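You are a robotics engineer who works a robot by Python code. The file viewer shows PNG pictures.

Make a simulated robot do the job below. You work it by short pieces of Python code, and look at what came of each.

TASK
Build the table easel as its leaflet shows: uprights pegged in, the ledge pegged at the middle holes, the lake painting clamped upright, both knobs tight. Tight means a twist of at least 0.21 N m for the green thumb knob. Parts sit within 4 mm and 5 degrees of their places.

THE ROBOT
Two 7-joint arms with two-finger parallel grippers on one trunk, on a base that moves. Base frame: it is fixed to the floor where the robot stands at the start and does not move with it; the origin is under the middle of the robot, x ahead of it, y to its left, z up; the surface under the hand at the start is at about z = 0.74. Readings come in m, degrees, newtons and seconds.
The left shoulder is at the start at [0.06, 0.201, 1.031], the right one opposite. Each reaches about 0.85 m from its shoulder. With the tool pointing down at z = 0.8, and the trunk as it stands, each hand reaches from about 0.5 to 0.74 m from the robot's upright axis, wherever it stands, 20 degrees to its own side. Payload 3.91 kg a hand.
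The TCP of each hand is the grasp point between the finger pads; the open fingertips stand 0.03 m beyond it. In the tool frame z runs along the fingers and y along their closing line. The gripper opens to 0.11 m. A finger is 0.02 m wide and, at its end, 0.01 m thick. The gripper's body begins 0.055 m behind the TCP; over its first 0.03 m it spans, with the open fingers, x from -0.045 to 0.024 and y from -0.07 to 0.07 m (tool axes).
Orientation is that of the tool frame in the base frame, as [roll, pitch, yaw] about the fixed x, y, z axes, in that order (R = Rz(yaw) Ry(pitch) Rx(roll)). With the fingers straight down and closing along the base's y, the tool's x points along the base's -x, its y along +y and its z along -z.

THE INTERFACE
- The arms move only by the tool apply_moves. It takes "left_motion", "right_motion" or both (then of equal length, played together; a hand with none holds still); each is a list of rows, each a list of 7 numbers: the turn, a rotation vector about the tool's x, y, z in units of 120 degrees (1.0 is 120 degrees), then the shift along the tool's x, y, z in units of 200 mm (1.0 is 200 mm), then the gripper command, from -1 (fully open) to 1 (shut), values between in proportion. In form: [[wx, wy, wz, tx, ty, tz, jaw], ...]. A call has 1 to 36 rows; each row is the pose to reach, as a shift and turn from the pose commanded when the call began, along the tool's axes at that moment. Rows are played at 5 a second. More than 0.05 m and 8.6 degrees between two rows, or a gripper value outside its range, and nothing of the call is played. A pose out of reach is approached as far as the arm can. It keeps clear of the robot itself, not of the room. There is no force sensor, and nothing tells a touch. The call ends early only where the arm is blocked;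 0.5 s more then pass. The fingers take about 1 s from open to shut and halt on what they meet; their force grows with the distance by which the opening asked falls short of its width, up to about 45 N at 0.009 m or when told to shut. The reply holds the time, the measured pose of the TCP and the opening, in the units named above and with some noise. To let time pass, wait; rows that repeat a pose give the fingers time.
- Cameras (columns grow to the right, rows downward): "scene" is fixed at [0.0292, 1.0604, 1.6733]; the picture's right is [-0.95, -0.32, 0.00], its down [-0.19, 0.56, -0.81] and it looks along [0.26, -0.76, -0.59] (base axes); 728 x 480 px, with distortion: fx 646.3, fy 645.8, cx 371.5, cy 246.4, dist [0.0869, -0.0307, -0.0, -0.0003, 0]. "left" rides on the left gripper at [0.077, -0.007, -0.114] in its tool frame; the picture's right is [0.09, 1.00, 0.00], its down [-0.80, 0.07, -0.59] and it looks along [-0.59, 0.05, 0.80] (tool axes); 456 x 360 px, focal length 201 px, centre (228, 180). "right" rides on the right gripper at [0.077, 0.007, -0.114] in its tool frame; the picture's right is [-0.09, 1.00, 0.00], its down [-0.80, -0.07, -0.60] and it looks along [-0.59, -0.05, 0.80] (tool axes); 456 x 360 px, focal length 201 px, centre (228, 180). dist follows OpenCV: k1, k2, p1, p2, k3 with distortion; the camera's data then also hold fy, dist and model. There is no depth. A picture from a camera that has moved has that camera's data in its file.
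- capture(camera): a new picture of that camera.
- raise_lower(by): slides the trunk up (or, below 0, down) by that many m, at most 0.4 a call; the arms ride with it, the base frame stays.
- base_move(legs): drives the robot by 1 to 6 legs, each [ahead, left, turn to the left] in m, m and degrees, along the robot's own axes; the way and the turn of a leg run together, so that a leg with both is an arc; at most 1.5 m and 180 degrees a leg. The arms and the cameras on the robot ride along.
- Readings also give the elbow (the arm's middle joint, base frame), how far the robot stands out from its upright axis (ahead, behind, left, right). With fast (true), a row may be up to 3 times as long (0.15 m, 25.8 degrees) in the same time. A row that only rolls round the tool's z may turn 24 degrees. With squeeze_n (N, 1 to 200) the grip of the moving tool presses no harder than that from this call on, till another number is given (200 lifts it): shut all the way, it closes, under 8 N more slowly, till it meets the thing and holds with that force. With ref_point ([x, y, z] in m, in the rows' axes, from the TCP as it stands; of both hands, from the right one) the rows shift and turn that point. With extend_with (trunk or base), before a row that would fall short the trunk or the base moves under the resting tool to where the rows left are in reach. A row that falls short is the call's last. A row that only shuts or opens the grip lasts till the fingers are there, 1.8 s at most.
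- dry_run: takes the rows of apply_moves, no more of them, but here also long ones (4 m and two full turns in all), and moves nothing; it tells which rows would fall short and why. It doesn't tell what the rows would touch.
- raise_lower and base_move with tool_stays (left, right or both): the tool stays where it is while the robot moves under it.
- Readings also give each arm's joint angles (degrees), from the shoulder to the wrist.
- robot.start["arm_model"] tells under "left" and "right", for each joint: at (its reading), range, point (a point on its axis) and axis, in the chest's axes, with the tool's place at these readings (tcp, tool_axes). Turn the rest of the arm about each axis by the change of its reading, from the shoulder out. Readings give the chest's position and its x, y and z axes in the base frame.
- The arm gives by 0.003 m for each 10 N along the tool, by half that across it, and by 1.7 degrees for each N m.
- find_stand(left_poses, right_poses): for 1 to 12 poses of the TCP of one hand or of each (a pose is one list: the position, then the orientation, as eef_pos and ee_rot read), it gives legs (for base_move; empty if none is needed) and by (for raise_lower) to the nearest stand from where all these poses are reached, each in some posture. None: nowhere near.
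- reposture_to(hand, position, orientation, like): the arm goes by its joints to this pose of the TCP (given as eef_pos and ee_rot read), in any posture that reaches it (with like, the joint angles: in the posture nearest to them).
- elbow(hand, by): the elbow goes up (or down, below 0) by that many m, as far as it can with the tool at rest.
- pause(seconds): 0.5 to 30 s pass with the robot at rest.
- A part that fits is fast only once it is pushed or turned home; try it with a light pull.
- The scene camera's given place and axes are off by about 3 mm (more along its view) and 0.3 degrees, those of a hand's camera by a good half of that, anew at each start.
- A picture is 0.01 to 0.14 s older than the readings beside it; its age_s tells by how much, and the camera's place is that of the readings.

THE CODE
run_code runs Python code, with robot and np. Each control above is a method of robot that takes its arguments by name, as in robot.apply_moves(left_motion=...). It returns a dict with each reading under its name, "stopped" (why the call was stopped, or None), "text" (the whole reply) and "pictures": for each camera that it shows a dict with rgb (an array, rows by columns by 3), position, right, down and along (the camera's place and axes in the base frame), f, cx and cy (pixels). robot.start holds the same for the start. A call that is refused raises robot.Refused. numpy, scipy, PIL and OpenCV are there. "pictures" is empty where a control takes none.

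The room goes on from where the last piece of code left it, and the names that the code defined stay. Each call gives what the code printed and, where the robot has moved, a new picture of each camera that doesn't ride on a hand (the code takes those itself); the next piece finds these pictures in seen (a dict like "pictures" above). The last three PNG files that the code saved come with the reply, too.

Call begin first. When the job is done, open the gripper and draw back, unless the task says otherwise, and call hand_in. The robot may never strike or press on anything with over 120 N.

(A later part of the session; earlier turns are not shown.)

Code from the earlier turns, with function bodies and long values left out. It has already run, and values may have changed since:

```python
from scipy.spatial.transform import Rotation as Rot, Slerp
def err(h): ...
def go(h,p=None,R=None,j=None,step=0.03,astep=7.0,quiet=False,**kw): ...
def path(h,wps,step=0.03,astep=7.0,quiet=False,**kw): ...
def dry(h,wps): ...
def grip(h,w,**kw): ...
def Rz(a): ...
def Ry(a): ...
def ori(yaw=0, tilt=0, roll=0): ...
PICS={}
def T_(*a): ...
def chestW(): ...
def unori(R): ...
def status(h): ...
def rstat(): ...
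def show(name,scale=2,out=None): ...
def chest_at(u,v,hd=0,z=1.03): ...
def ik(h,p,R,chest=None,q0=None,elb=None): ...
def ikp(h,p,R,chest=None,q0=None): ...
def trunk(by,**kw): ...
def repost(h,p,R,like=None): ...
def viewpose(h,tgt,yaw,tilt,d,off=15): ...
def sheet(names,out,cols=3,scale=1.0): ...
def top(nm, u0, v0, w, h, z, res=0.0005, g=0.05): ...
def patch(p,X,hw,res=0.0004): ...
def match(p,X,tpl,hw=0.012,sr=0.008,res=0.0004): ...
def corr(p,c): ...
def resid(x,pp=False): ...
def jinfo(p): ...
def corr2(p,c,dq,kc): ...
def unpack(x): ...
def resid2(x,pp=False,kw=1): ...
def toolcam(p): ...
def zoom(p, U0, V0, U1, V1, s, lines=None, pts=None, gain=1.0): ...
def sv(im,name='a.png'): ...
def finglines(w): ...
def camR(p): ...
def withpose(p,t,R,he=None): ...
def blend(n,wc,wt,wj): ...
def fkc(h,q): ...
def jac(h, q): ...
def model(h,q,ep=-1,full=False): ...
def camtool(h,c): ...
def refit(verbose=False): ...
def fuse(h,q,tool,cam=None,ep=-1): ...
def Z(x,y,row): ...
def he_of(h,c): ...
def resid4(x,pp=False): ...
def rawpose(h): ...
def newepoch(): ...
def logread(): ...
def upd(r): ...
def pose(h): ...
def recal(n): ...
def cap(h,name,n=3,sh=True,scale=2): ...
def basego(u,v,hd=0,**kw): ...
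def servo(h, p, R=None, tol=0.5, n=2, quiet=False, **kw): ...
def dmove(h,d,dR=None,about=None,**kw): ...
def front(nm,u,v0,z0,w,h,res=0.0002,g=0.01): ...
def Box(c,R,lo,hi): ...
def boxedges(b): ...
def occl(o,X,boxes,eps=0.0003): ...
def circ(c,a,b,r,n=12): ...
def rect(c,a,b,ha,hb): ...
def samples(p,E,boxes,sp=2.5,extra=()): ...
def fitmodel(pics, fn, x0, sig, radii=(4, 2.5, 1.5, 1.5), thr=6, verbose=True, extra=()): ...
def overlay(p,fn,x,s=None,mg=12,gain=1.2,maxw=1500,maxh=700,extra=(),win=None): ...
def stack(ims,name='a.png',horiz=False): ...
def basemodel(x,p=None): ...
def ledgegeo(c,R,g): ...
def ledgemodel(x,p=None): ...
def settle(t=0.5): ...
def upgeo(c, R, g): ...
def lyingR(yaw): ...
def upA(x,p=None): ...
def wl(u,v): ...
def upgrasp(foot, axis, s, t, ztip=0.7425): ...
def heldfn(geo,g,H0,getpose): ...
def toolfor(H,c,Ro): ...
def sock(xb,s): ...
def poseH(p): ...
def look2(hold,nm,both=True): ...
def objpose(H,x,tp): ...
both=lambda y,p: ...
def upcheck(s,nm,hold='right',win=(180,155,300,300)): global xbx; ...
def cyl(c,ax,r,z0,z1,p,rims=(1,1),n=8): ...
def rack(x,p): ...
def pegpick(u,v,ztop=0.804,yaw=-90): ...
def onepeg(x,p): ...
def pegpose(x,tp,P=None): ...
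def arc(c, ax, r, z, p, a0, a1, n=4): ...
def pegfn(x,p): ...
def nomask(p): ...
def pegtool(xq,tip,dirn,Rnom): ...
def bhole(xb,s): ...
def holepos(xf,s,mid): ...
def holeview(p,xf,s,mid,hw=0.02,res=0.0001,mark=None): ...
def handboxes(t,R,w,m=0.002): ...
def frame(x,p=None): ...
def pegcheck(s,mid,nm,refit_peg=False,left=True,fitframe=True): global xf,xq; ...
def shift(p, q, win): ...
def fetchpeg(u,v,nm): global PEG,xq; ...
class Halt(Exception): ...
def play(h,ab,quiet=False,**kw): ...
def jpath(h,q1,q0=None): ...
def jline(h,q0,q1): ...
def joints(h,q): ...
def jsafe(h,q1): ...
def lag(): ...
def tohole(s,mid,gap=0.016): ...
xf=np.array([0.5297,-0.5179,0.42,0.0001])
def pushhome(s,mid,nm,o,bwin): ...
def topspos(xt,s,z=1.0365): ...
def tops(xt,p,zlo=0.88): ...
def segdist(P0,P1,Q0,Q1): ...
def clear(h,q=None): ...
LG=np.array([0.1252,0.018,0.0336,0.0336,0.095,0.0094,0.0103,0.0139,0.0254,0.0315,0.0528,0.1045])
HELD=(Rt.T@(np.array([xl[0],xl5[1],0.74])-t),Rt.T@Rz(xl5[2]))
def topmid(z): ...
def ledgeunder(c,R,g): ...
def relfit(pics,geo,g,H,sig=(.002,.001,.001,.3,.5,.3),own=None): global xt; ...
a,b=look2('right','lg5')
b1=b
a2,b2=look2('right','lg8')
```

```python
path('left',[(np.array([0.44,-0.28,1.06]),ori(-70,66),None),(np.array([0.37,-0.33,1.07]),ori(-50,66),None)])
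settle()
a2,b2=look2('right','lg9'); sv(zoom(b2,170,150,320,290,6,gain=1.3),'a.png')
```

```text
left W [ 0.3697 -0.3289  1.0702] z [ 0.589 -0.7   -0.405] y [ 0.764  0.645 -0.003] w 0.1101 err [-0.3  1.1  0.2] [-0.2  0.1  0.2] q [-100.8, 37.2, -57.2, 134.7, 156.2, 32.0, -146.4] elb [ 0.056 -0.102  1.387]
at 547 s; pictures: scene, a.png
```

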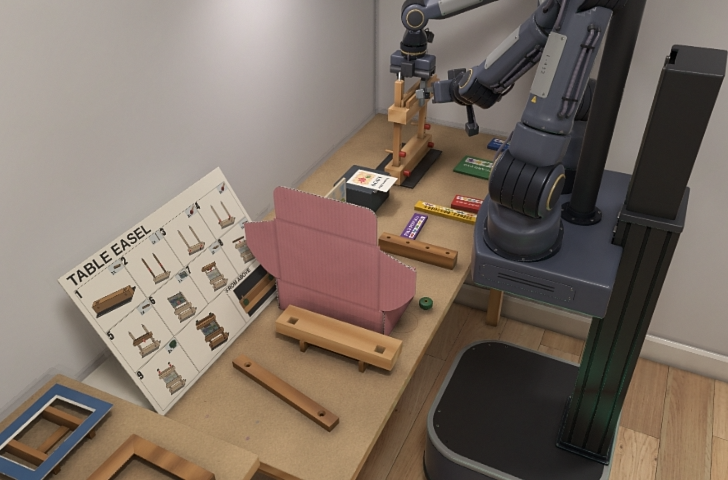

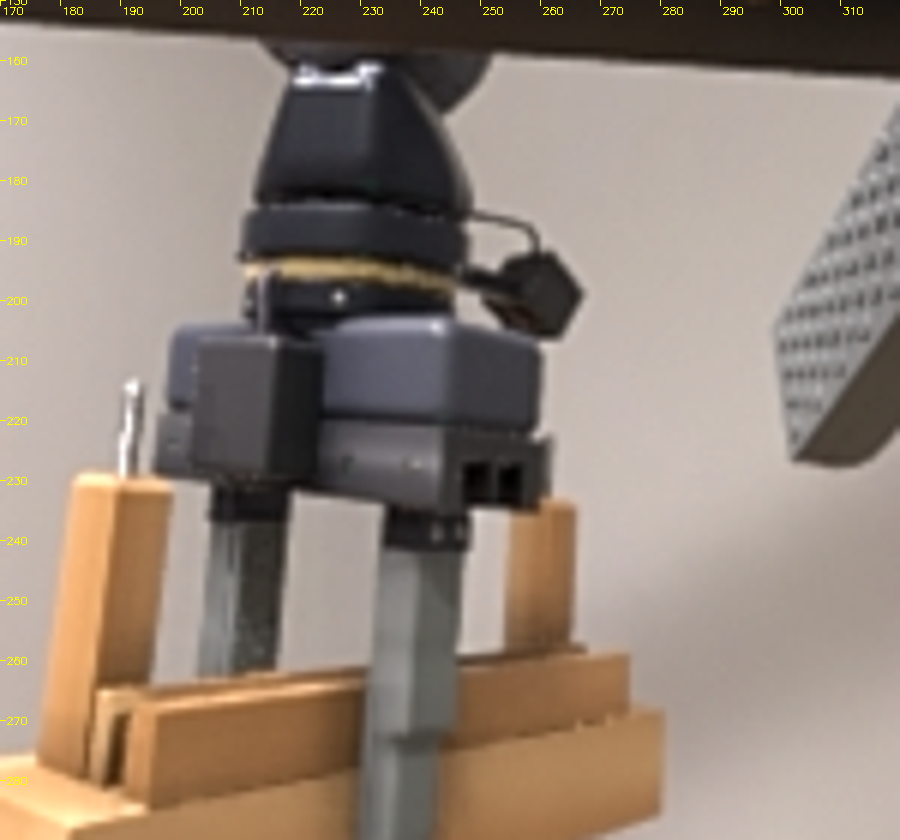

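```python
for i in range(8):
    dmove('right',[0.0,0,-0.010],step=0.004)
    e=err('right')[0]
    if e[2]>2.0 or np.linalg.norm(e[:2])>2.2: print('resist'); break
print(clear('right'))
settle()
a2,b2=look2('right','lg10'); sv(zoom(b2,150,150,320,360,5,gain=1.3),'a.png')
```

```text
right W [ 0.5198 -0.4942  0.9693] z [-0.004  0.003 -1.   ] y [-1.    -0.002  0.004] w 0.0506 err [-0.4 -2.2 -0.5] [ 0.   0.1 -0.3] q [35.8, 34.6, 43.2, 93.5, -46.7, 69.0, -66.9] elb [ 0.251 -0.609  1.29 ]
resist
[np.float64(0.137), np.float64(0.168)]
at 549 s; pictures: scene, a.png
```

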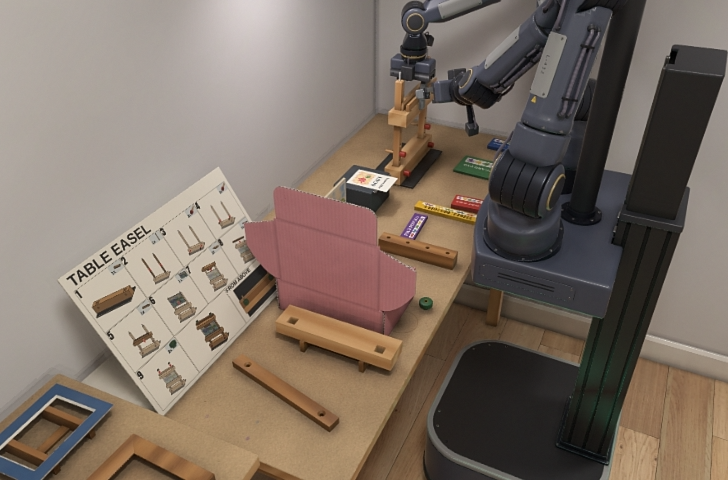

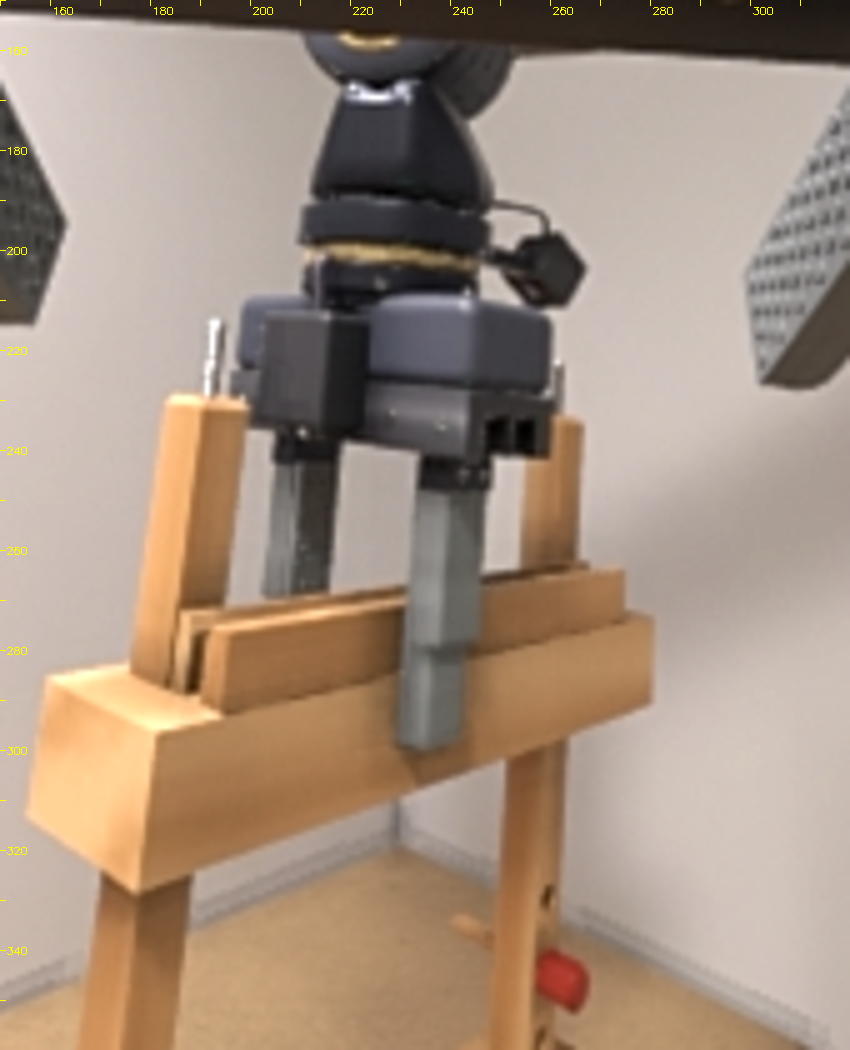

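```python
print(err('right'))
for i in range(7):
    dmove('right',[0.0,0,-0.010],step=0.004)
    e=err('right')[0]
    if e[2]>2.0 or np.linalg.norm(e[:2])>3.0: print('resist'); break
print(clear('right'))
settle()
a2,b2=look2('right','lg10'); sv(zoom(b2,150,150,320,360,5,gain=1.3),'a.png'); print(err('right'))
```

```text
(array([-0.2645, -1.6837, -1.1341]), array([ 0.0828,  0.1149, -0.216 ]))
right W [ 0.5192 -0.4927  0.9595] z [-0.004  0.004 -1.   ] y [-1.    -0.004  0.004] w 0.0506 err [-0.9 -0.7 -0.3] [ 0.1  0.1 -0.2] q [35.8, 35.4, 42.6, 94.2, -47.4, 67.7, -66.5] elb [ 0.257 -0.607  1.285]
right W [ 0.5196 -0.4919  0.9492] z [-0.004  0.004 -1.   ] y [-1.    -0.004  0.004] w 0.0506 err [-0.5  0.  -0.5] [ 0.1  0.1 -0.2] q [35.5, 36.4, 41.8, 94.7, -48.3, 66.4, -65.7] elb [ 0.26  -0.61   1.282]
right W [ 0.5194 -0.4931  0.9388] z [-0.005  0.004 -1.   ] y [-1.    -0.005  0.005] w 0.0506 err [-0.7 -1.2 -0.9] [ 0.1  0.2 -0.2] q [36.5, 37.8, 42.5, 95.1, -50.0, 65.8, -64.9] elb [ 0.261 -0.616  1.271]
right W [ 0.5201 -0.4924  0.9292] z [-0.003  0.003 -1.   ] y [-1.    -0.003  0.003] w 0.0506 err [-0.1 -0.5 -0.5] [ 0.1  0.1 -0.3] q [36.3, 38.7, 41.7, 95.5, -50.9, 64.5, -64.2] elb [ 0.266 -0.616  1.273]
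right W [ 0.5191 -0.4932  0.9196] z [-0.002  0.003 -1.   ] y [-1.    -0.005  0.002] w 0.0506 err [-1.1 -1.3 -0.1] [ 0.   0.  -0.1] q [36.4, 39.5, 41.0, 96.0, -51.8, 63.3, -63.9] elb [ 0.267 -0.619  1.268]
right W [ 0.5196 -0.4928  0.9089] z [-0.005  0.004 -1.   ] y [-1.    -0.005  0.005] w 0.0506 err [-0.6 -0.9 -0.8] [ 0.1  0.2 -0.2] q [36.3, 40.7, 40.2, 96.1, -52.6, 62.3, -63.5] elb [ 0.273 -0.617  1.26 ]
right W [ 0.5193 -0.4927  0.8987] z [-0.001  0.004 -1.   ] y [-1.    -0.006  0.001] w 0.0506 err [-0.8 -0.8 -1. ] [ 0.1 -0.1 -0.1] q [36.2, 41.6, 39.4, 96.6, -53.7, 60.8, -62.8] elb [ 0.276 -0.615  1.258]
[np.float64(0.084), np.float64(0.129)]
(array([-1.1529, -1.2225, -1.2562]), array([ 0.0498, -0.0139, -0.1227]))
at 556 s; pictures: scene, a.png
```

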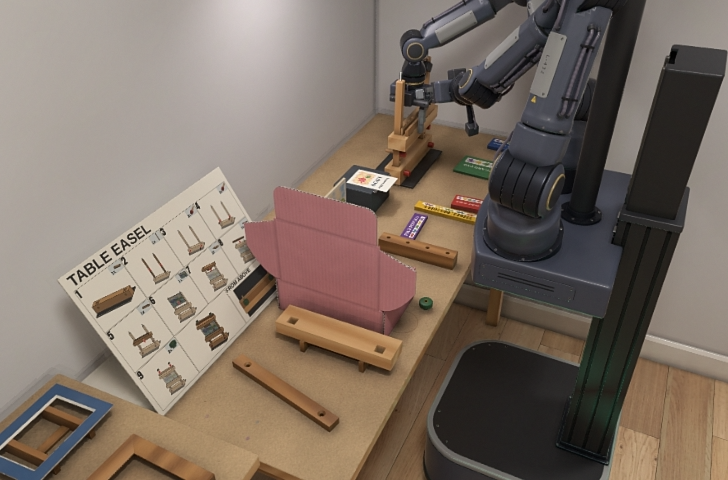

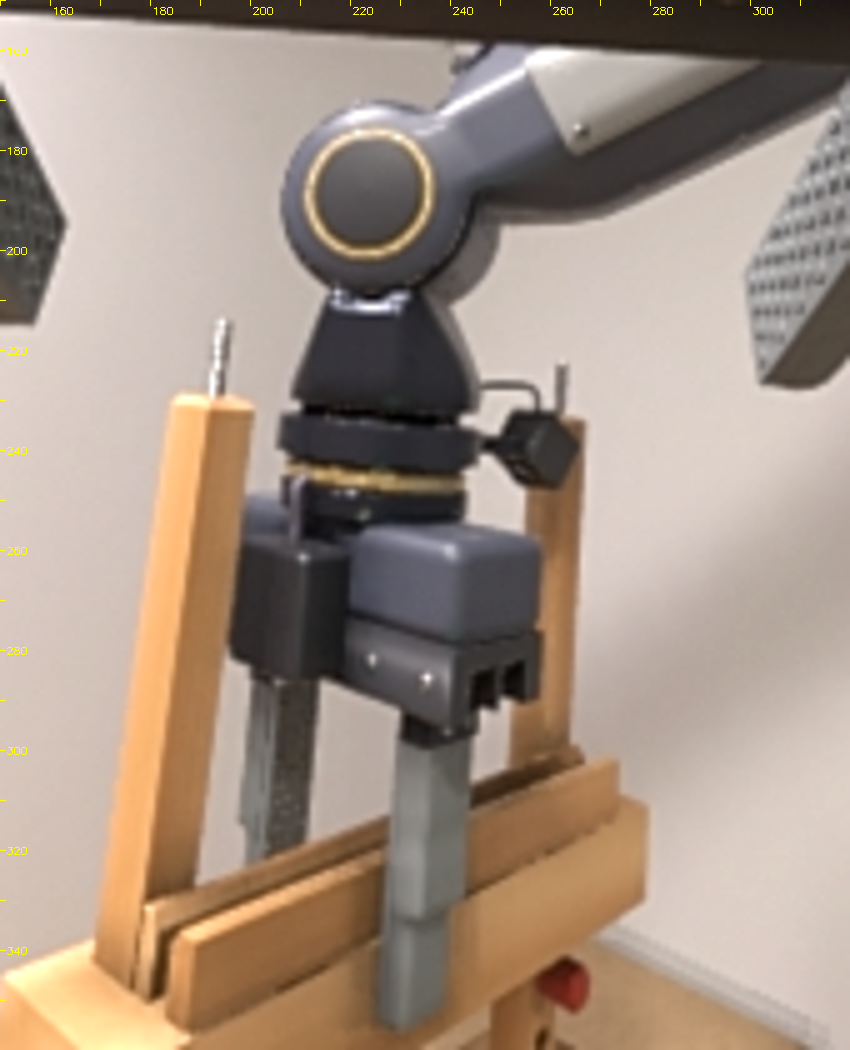

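```python
dmove('right',[0.0003,0.0005,-0.008],step=0.004)
for i in range(6):
    dmove('right',[0.0,0,-0.0025],step=0.0025)
    e=err('right')[0]
    if e[2]>0.6 or np.linalg.norm(e[:2])>3.0: print('resist'); break
settle()
a2,b2=look2('right','lg11'); print(err('right'), pose('right')[0]); sv(zoom(cap('scene','sc11',sh=False),370,90,450,200,8,gain=1.2),'a.png')
```

```text
right W [ 0.5202 -0.4931  0.8924] z [-0.004  0.003 -1.   ] y [-1.    -0.003  0.004] w 0.0506 err [-0.2 -1.6  0.7] [ 0.1  0.1 -0.2] q [36.0, 42.4, 38.8, 96.4, -54.2, 60.3, -62.5] elb [ 0.277 -0.618  1.253]
right W [ 0.5201 -0.493   0.8899] z [-0.003  0.003 -1.   ] y [-1.    -0.005  0.003] w 0.0506 err [-0.4 -1.5  0.6] [ 0.1  0.1 -0.1] q [36.0, 42.6, 38.6, 96.5, -54.4, 60.0, -62.5] elb [ 0.277 -0.618  1.253]
resist
(array([-0.3258, -1.592 ,  0.6394]), array([ 0.076 ,  0.0993, -0.1363])) [ 0.5201 -0.493   0.8899]
at 558 s; pictures: scene, a.png
```

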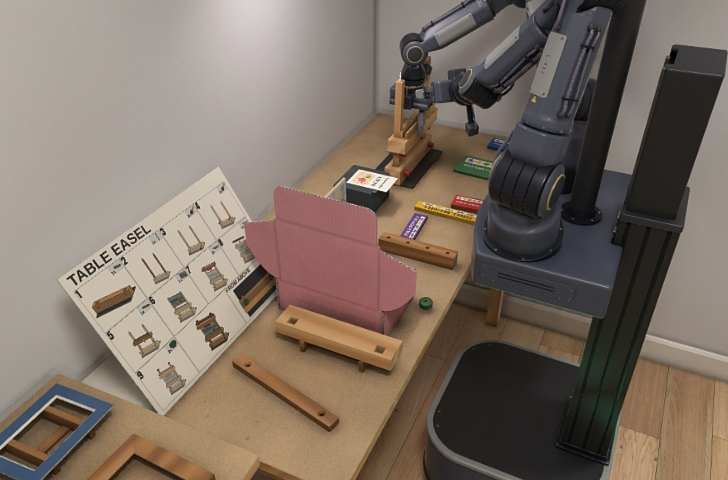

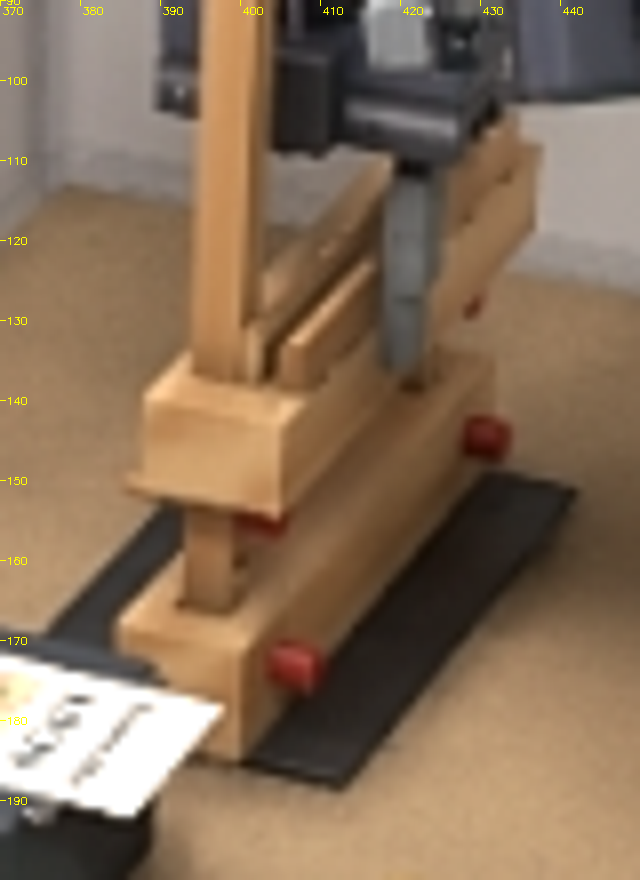

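```python
for i in range(6):
    dmove('right',[0.0,0,-0.002],step=0.002)
    e=err('right')[0]
    if e[2]>2.0 or np.linalg.norm(e[:2])>3.0: print('resist'); break
settle()
a2,b2=look2('right','lg11'); print(err('right'), pose('right')[0]); sv(zoom(cap('scene','sc11',sh=False),370,90,450,200,8,gain=1.2),'a.png')
```

```text
right W [ 0.5199 -0.4919  0.887 ] z [-0.005  0.003 -1.   ] y [-1.    -0.005  0.005] w 0.0506 err [-0.5 -0.4 -0.2] [ 0.1  0.2 -0.2] q [35.8, 43.0, 38.3, 96.6, -54.7, 59.7, -62.1] elb [ 0.28  -0.617  1.25 ]
right W [ 0.5204 -0.4918  0.8846] z [-0.005  0.004 -1.   ] y [-1.    -0.004  0.005] w 0.0506 err [-0.1 -0.4 -0.6] [ 0.1  0.2 -0.2] q [35.8, 43.3, 38.2, 96.5, -54.9, 59.5, -62.0] elb [ 0.283 -0.621  1.251]
right W [ 0.52   -0.4923  0.8832] z [-0.003  0.003 -1.   ] y [-1.    -0.003  0.003] w 0.0506 err [-0.4 -0.8 -0.1] [ 0.1  0.1 -0.2] q [35.8, 43.4, 38.0, 96.6, -55.1, 59.2, -61.9] elb [ 0.286 -0.622  1.249]
right W [ 0.5209 -0.4921  0.8815] z [-0.004  0.001 -1.   ] y [-1.    -0.003  0.004] w 0.0506 err [ 0.5 -0.7  0.3] [-0.   0.1 -0.3] q [35.6, 43.6, 37.8, 96.5, -55.3, 59.1, -61.7] elb [ 0.284 -0.619  1.251]
right W [ 0.5209 -0.4919  0.8809] z [-0.004  0.001 -1.   ] y [-1.    -0.003  0.004] w 0.0506 err [ 0.4 -0.4  1.6] [-0.1  0.1 -0.3] q [35.5, 43.7, 37.7, 96.5, -55.4, 59.1, -61.6] elb [ 0.284 -0.619  1.251]
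right W [ 0.5206 -0.4924  0.8806] z [-0.004  0.001 -1.   ] y [-1.    -0.003  0.004] w 0.0506 err [ 0.2 -0.9  3.4] [-0.1  0.1 -0.3] q [35.6, 43.7, 37.7, 96.5, -55.4, 59.1, -61.7] elb [ 0.287 -0.619  1.249]
resist
(array([ 0.6975, -0.5031,  3.4993]), array([-0.0858,  0.0752, -0.2032])) [ 0.5211 -0.4919  0.8807]
at 562 s; pictures: scene, a.png
```

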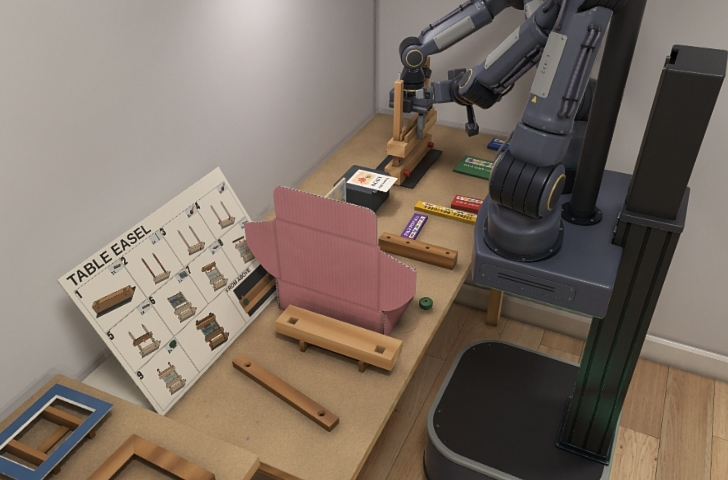

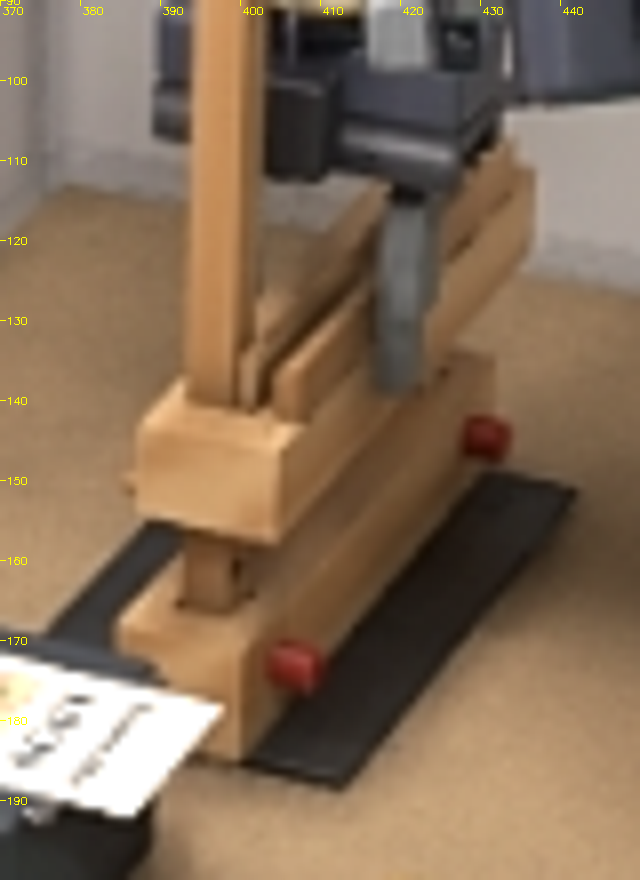

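```python
dmove('right',[0,0,0.003],step=0.003)
grip('right',0.072)
dmove('right',[0,0.0005,0.06],step=0.012)
dmove('right',[0,0,0.06],step=0.015)
dmove('right',[0,0,0.11],step=0.025)
settle()
cap('right','r12'); cap('left','l12')
```

```text
right W [ 0.5207 -0.4916  0.881 ] z [-0.004  0.001 -1.   ] y [-1.    -0.004  0.004] w 0.0506 err [ 0.3 -0.2  0.7] [-0.   0.1 -0.2] q [35.5, 43.6, 37.7, 96.6, -55.3, 59.1, -61.6] elb [ 0.287 -0.621  1.248]
right W [ 0.5197 -0.4913  0.8796] z [-0.003  0.002 -1.   ] y [-1.    -0.005  0.003] w 0.0726 err [-0.7  0.1 -0.7] [-0.   0.1 -0.2] q [35.5, 43.7, 37.6, 96.8, -55.5, 58.8, -61.5] elb [ 0.283 -0.619  1.248]
right W [ 0.5194 -0.4903  0.9405] z [-0.005  0.002 -1.   ] y [-1.    -0.004  0.005] w 0.0726 err [-1.1  0.7  0.3] [-0.   0.2 -0.2] q [35.8, 37.5, 42.1, 95.2, -49.7, 65.9, -64.6] elb [ 0.263 -0.61   1.276]
right W [ 0.5188 -0.4913  1.001 ] z [-0.004  0.003 -1.   ] y [-1.    -0.003  0.004] w 0.0726 err [-1.6 -0.4  0.8] [ 0.   0.1 -0.3] q [35.2, 31.9, 44.8, 91.6, -44.1, 73.0, -68.2] elb [ 0.242 -0.603  1.298]
right W [ 0.5205 -0.4926  1.1099] z [-0.005  0.002 -1.   ] y [-1.    -0.004  0.005] w 0.0726 err [ 0.1 -1.7 -0.3] [-0.   0.2 -0.2] q [31.8, 26.2, 48.5, 79.5, -38.6, 88.9, -72.7] elb [ 0.221 -0.588  1.324]
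at 568 s; pictures: scene, r12.png, l12.png
```

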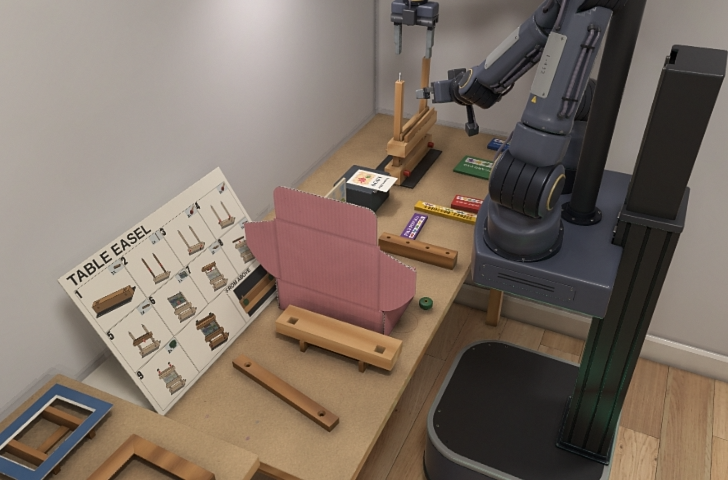

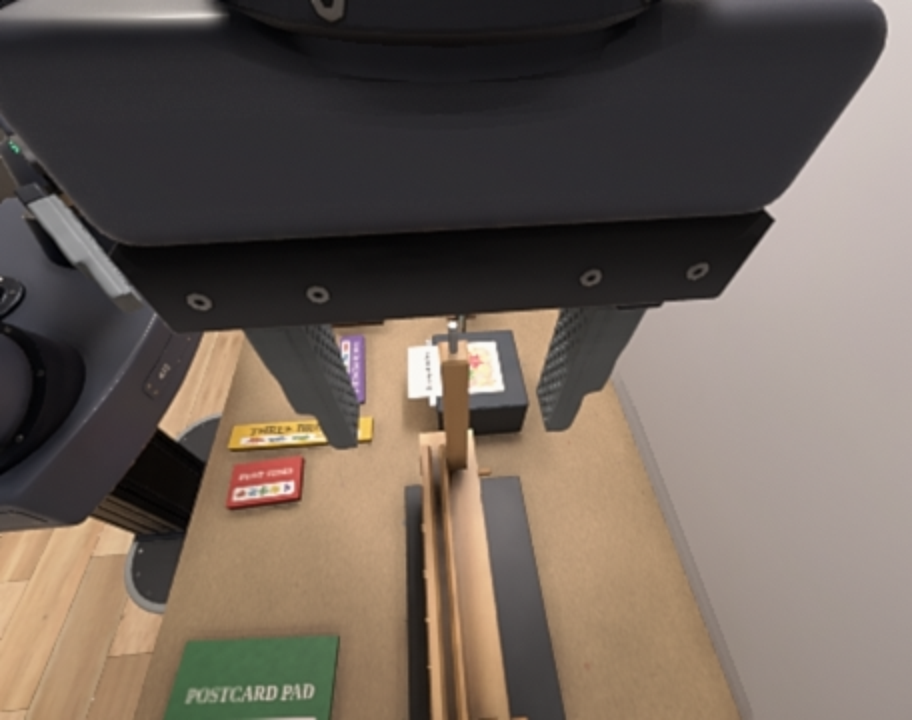

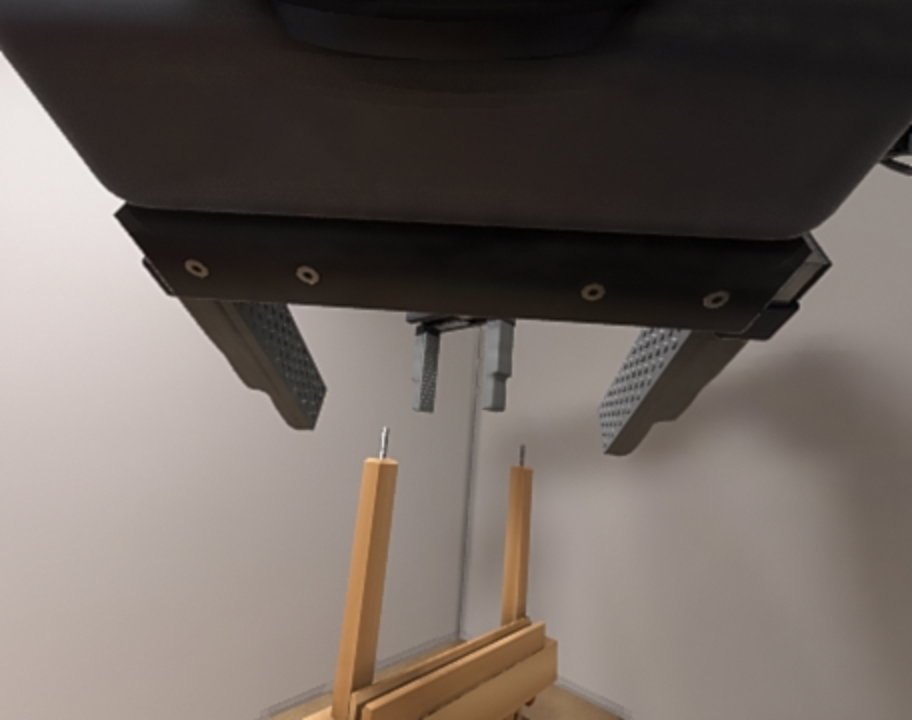

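```python
path('left',[(np.array([0.44,-0.28,1.06]),ori(-70,66),None),(np.array([0.50,-0.28,1.02]),ori(-88,55),None)])
go('left',np.array([0.51,-0.31,0.93]),ori(-88,45)); settle(); cap('left','l13')
ikp('left',[0.42,-0.40,0.90],ori(-50,45))
```

```text
left W [ 0.4992 -0.2797  1.0203] z [ 0.028 -0.817 -0.576] y [ 0.999  0.035 -0.   ] w 0.1101 err [-0.8  0.3  0.3] [ 0.1  0.  -0. ] q [-51.9, 49.3, -49.8, 100.4, 82.9, 68.0, -124.8] elb [ 0.255 -0.118  1.34 ]
left W [ 0.5101 -0.3097  0.9313] z [ 0.025 -0.707 -0.707] y [0.999 0.033 0.002] w 0.1101 err [0.1 0.3 1.3] [-0.  -0.1 -0.1] q [-52.1, 62.1, -47.1, 95.5, 85.6, 60.6, -124.8] elb [ 0.278 -0.17   1.295]
left err 0.0 q [ -87.   72.  -48.  112.  134.   31. -110.] elbow [ 0.116 -0.269  1.274] wrist [ 0.327 -0.289  1.045]
at 573 s; pictures: scene, l13.png
```

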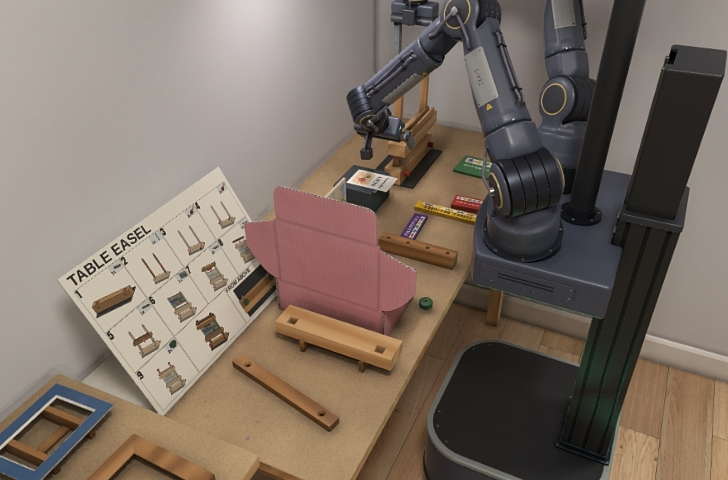

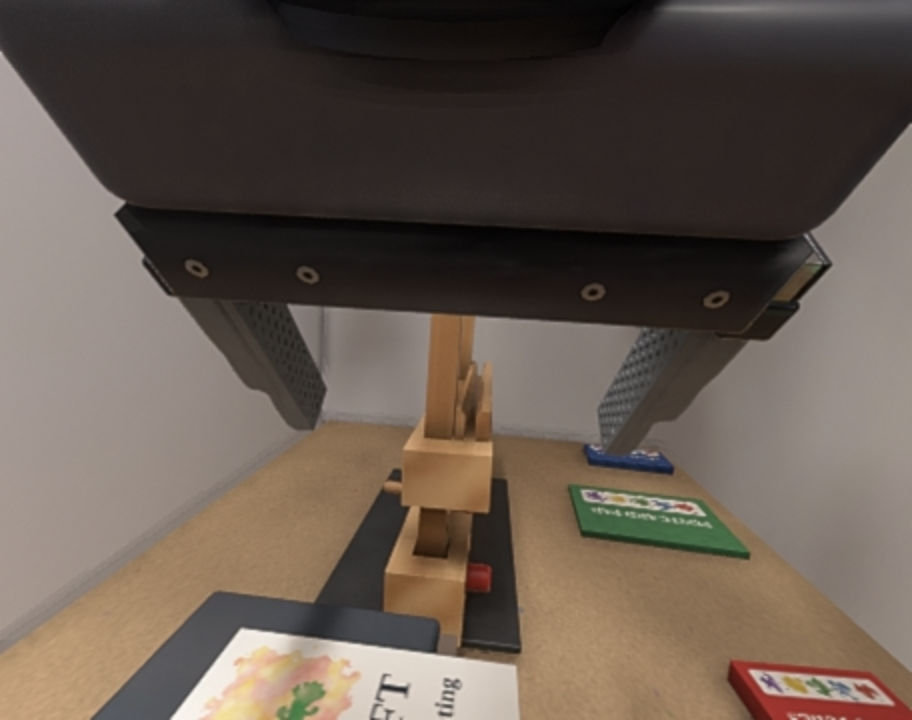

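```python
path('left',[(np.array([0.45,-0.32,0.93]),ori(-72,48),None),(np.array([0.41,-0.37,0.87]),ori(-55,55),None)]); settle(); cap('left','l14')
sv(zoom('l13',180,160,270,300,8,gain=1.2),'b.png')
def lfit(x,p): 
    E,B=ledgegeo(np.array(x[:3]),Rot.from_rotvec(np.radians(x[3:6])).as_matrix()@Rz(180),LG); return E,B
xf=fitmodel(['l13','l14','r12'],frame,xf,[.002,.002,.5,.001],radii=(3,2,1.2),extra=lfit([xf[0],xf[1],0.837,0,0,0.4],None)[1]); print(xf)
xl=fitmodel(['l13','l14','r12'],lfit,[xf[0],xf[1],0.837,0,0,0.4],[.002,.002,.002,.5,.5,.5],radii=(3,2,1.2),extra=frame(xf)[1]); print(xl)
both=lambda x,p:(lfit(xl,p)[0]+frame(xf)[0],lfit(xl,p)[1]+frame(xf)[1])
stack([overlay(n,both,None,maxw=900,maxh=800) for n in('l13','l14')],'a.png',True)
```

```text
left W [ 0.41   -0.3721  0.8673] z [ 0.468 -0.673 -0.573] y [0.822 0.569 0.003] w 0.1101 err [-0.  -2.1 -2.7] [ 0.1 -0.2 -0.3] q [-77.1, 74.4, -39.1, 120.2, 159.0, 50.6, -144.5] elb [ 0.169 -0.271  1.257]
fit n/med [(156, 0.29), (253, 0.24), (47, 0.18)]
[ 0.5291 -0.5172  0.4534  0.0004]
fit n/med [(160, 0.28), (338, 0.15), (301, 0.32)]
[ 0.5286 -0.5178  0.8374  0.0012  0.0058  0.6619]
at 575 s; pictures: scene, l14.png, b.png, a.png
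```

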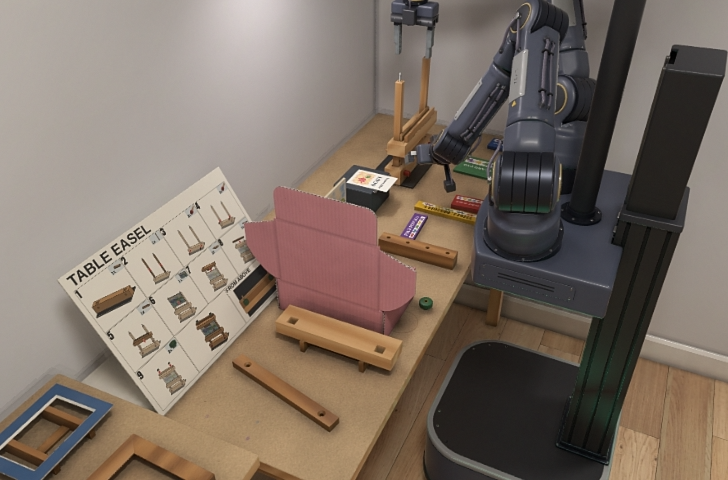

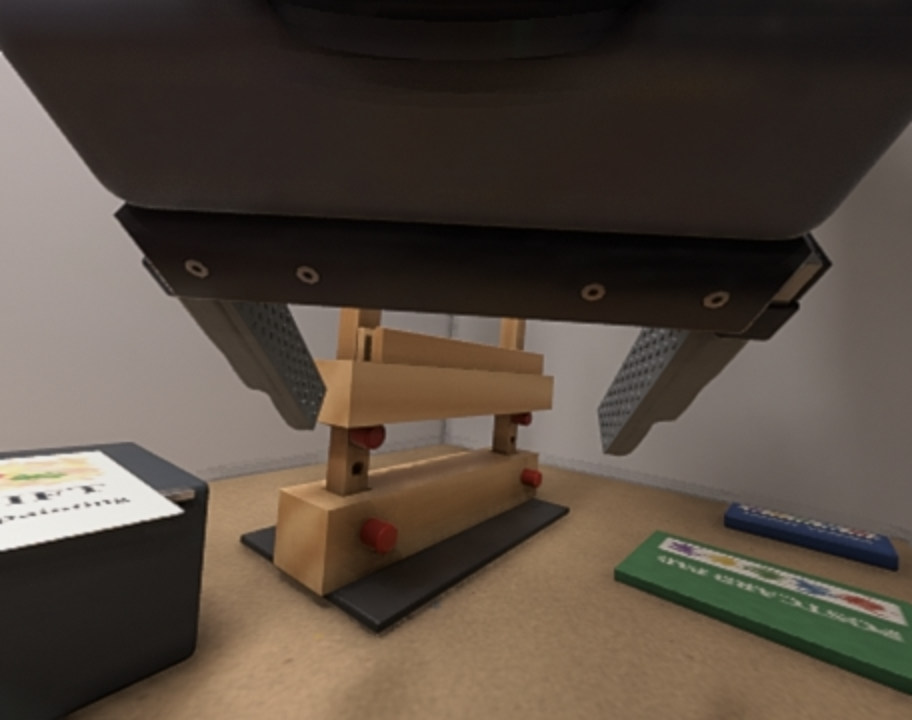

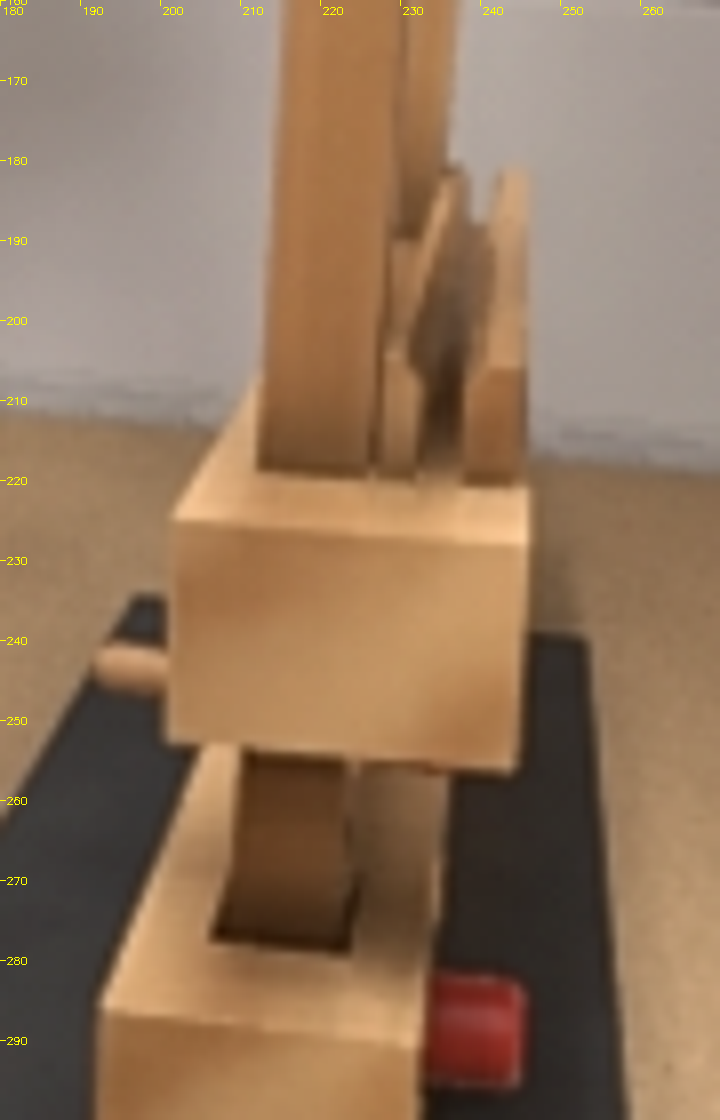

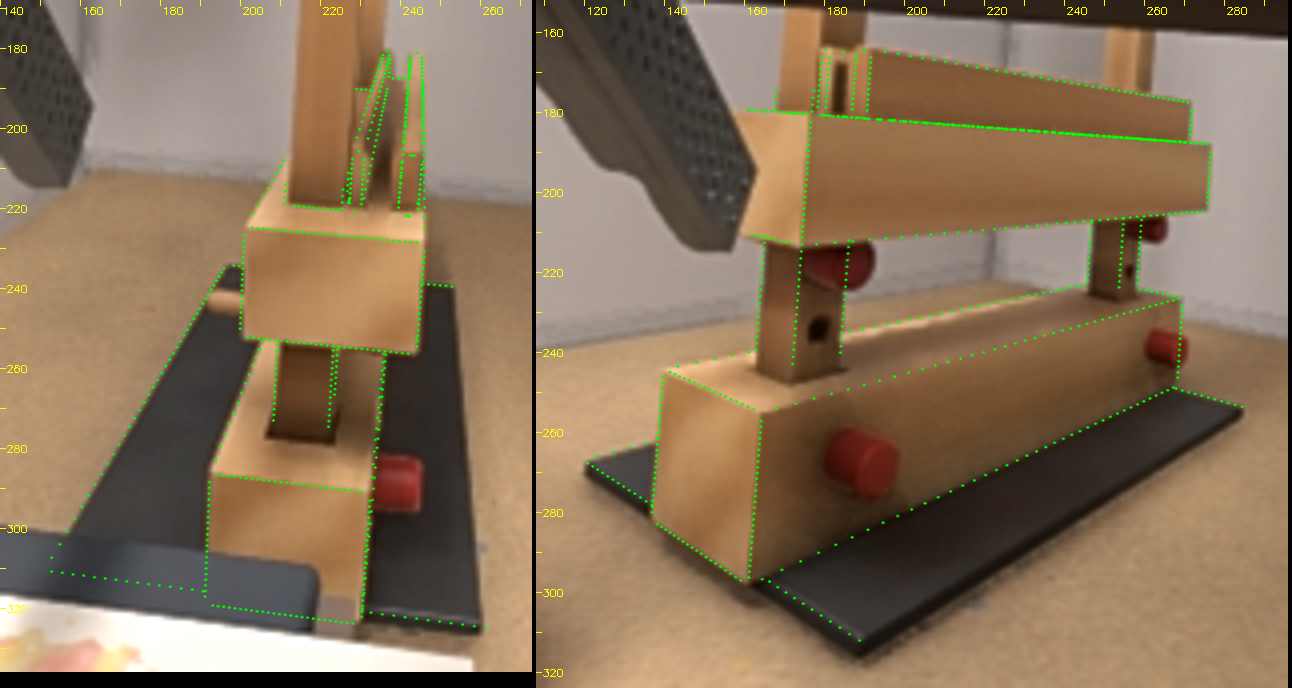

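```python
path('left',[(np.array([0.44,-0.34,0.95]),ori(-68,48),None),(np.array([0.45,-0.22,1.0]),ori(-50,25),None),(np.array([0.45,-0.15,0.97]),ori(-10,18),None),(np.array([0.46,-0.14,0.90]),ori(10,25),None)]); settle(); cap('left','p1')
go('left',np.array([0.45,-0.04,0.91]),ori(-10,25)); settle(); cap('left','p2')
```

```text
left W [ 0.459  -0.1395  0.899 ] z [ 0.413  0.077 -0.907] y [-0.179  0.984  0.002] w 0.1101 err [-1.   0.5 -1. ] [0.1 0.2 0.3] q [-80.3, 71.8, -70.0, 122.2, 78.0, 29.7, -27.0] elb [ 0.147 -0.267  1.274]
left W [ 0.4482 -0.0404  0.9089] z [ 0.416 -0.073 -0.907] y [ 0.169  0.986 -0.002] w 0.1101 err [-1.8 -0.4 -1.1] [-0.1  0.1  0.3] q [-63.0, 54.3, -73.3, 131.5, 94.3, 32.0, -88.9] elb [ 0.22  -0.166  1.337]
at 582 s; pictures: scene, p1.png, p2.png
```

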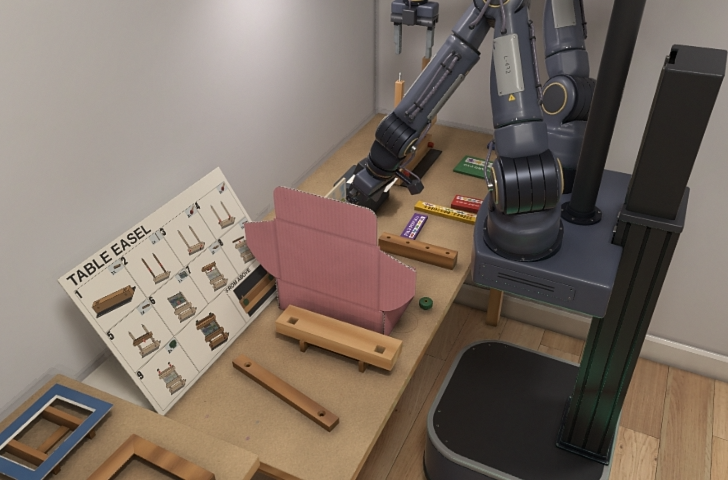

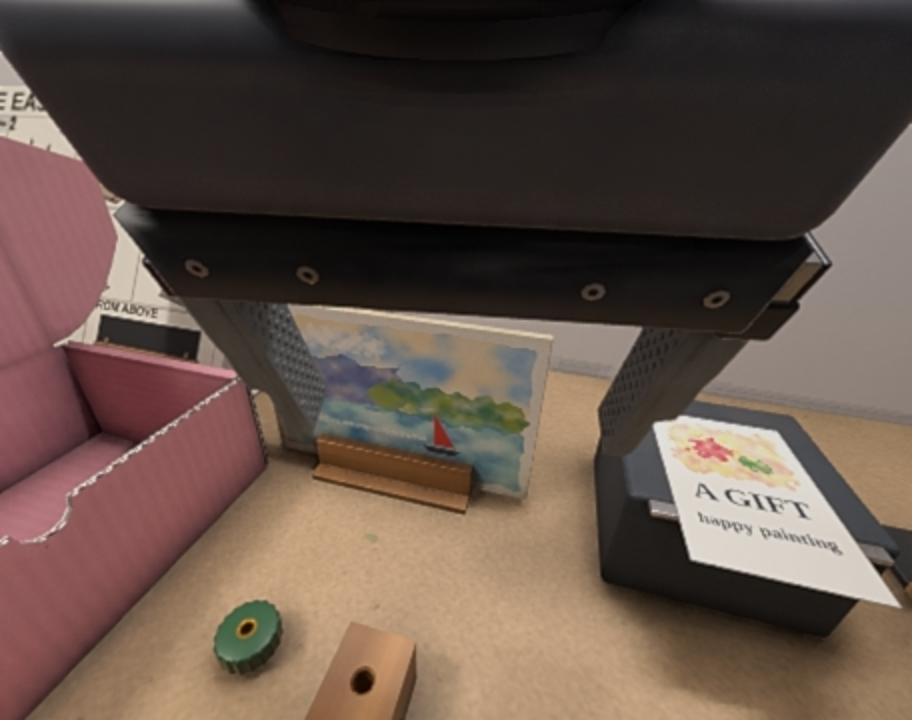

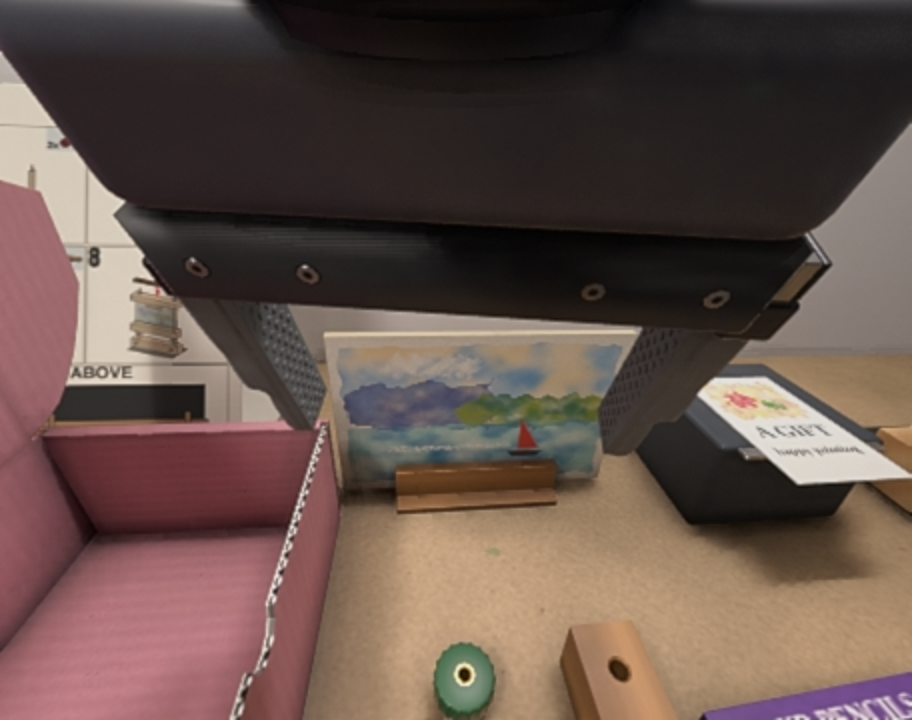

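```python
print(T_('p1',553,338,'p2',641,327)); print(T_('p1',526,499,'p2',600,478))
def paintgeo(c,R,g):
    # c: centre of the bottom edge; R[:,0] = normal (+u side), R[:,1] along, R[:,2] up
    b=Box(c,R,[-g[2]/2,-g[0]/2,0],[g[2]/2,g[0]/2,g[1]]); return boxedges(b),[b]
def pm(x,p=None): return paintgeo(np.array(x[:3]),Rz(x[3])@Ry(x[4]),x[5:8])
stand=[Box([0.56,-0.073,0.74],np.eye(3),[-0.03,-0.06,0],[0.03,0.06,0.03])]
for n in('p1','p2'): PICS[n]['occ']=[]
xp=fitmodel(['p1','p2'],pm,[0.56,-0.073,0.745,0,0,0.2,0.127,0.006],[.01,.01,.003,3,2,.006,.005,.001],radii=(6,4,2.5,1.5),extra=stand); print(xp)
stack([overlay(n,pm,xp,maxw=1400,maxh=700,extra=stand) for n in('p1','p2')],'a.png')
```

```text
(array([ 0.5549, -0.1703,  0.8785]), [0.0015, 0.0015])
(array([ 0.5538, -0.1701,  0.751 ]), [0.0008, 0.0008])
fit n/med [(131, 0.2), (148, 0.13)]
[ 0.5578 -0.0709  0.7465  0.3486  0.566   0.2004  0.1268  0.0001]
at 582 s; pictures: a.png
```

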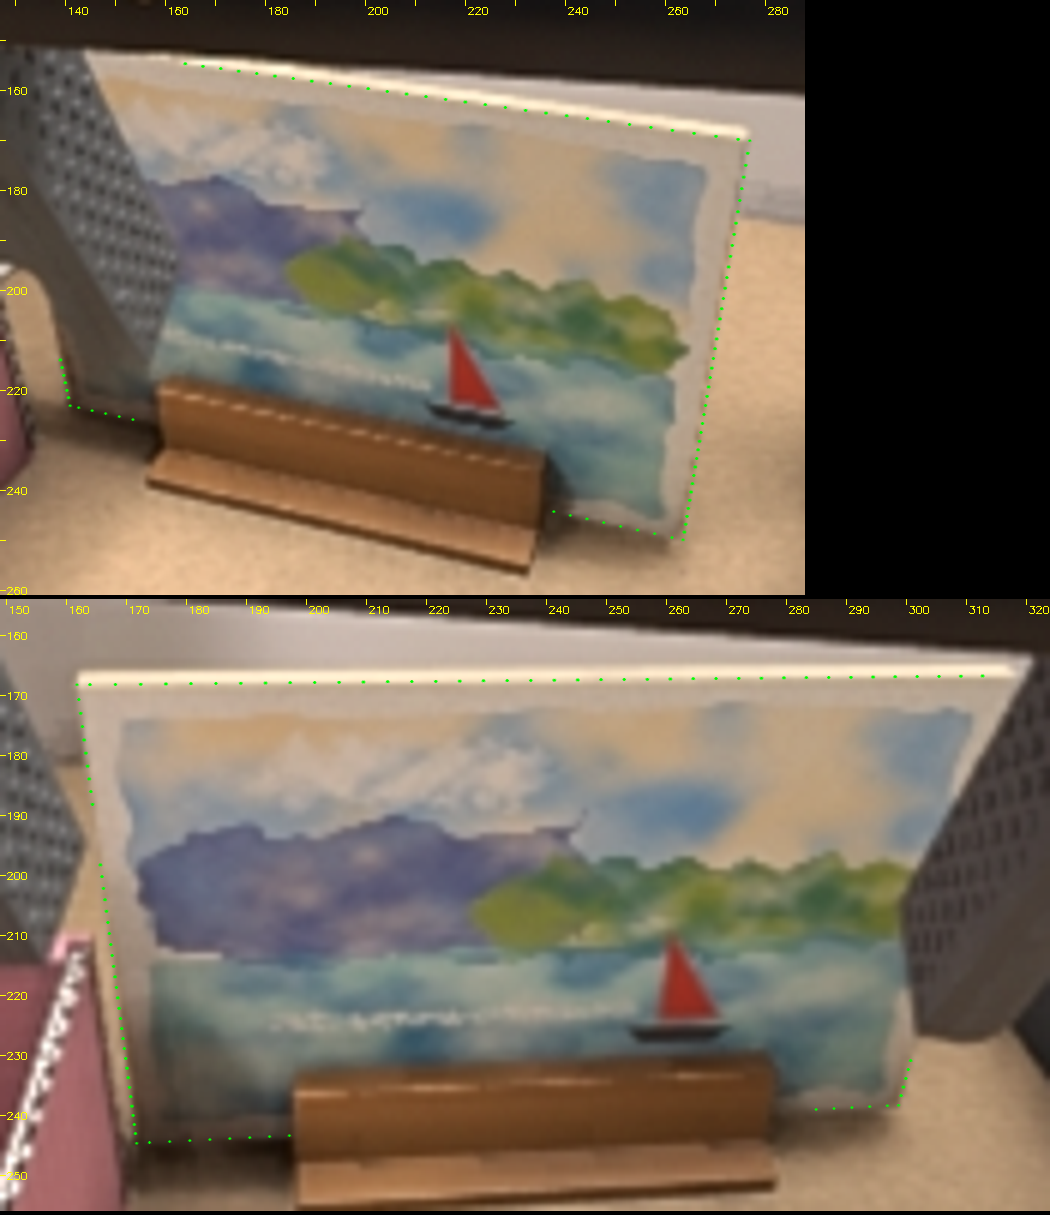

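```python
go('left',np.array([0.45,-0.02,1.02]),ori(-10,25))
go('left',np.array([0.45,0.08,1.16]),ori(-20,25))
q=ikp('right',[0.53,-0.30,1.11],ori(90.4,0)); q=ikp('right',[0.56,-0.071,1.0],ori(90.4,0),q0=q); q=ikp('right',[0.56,-0.071,0.86],ori(90.4,0),q0=q)
dry('right',[(np.array([0.53,-0.30,1.11]),ori(90.4,0),None),(np.array([0.56,-0.13,1.0]),ori(90.4,0),None),(np.array([0.56,-0.071,0.86]),ori(90.4,0),None)])
```

```text
left W [ 0.4488 -0.0195  1.0192] z [ 0.413 -0.075 -0.907] y [ 0.176  0.984 -0.002] w 0.1101 err [-1.2  0.5 -0.8] [-0.1  0.2 -0.1] q [-79.0, 49.8, -98.9, 124.9, 60.6, 46.6, -62.6] elb [ 0.142 -0.168  1.356]
left W [0.4488 0.0801 1.158 ] z [ 0.396 -0.149 -0.906] y [ 0.344  0.939 -0.004] w 0.1101 err [-1.2  0.1 -2. ] [-0.2  0.1 -0.1] q [-77.6, 37.0, -118.8, 102.9, 41.0, 71.9, -68.4] elb [ 0.137 -0.099  1.386]
right err 0.0 q [  5.  38.  47.  76. -42.  91. -47.] elbow [ 0.302 -0.513  1.31 ] wrist [ 0.53  -0.3    1.315]
right err 0.0 q [-23.  69.  39.  50. -50.  87. -34.] elbow [ 0.385 -0.329  1.221] wrist [ 0.56  -0.071  1.205]
right err 0.0 q [-19.  79.  35.  56. -55.  72. -31.] elbow [ 0.409 -0.327  1.161] wrist [ 0.56  -0.071  1.065]
every row is in reach
at 585 s; pictures: scene
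```

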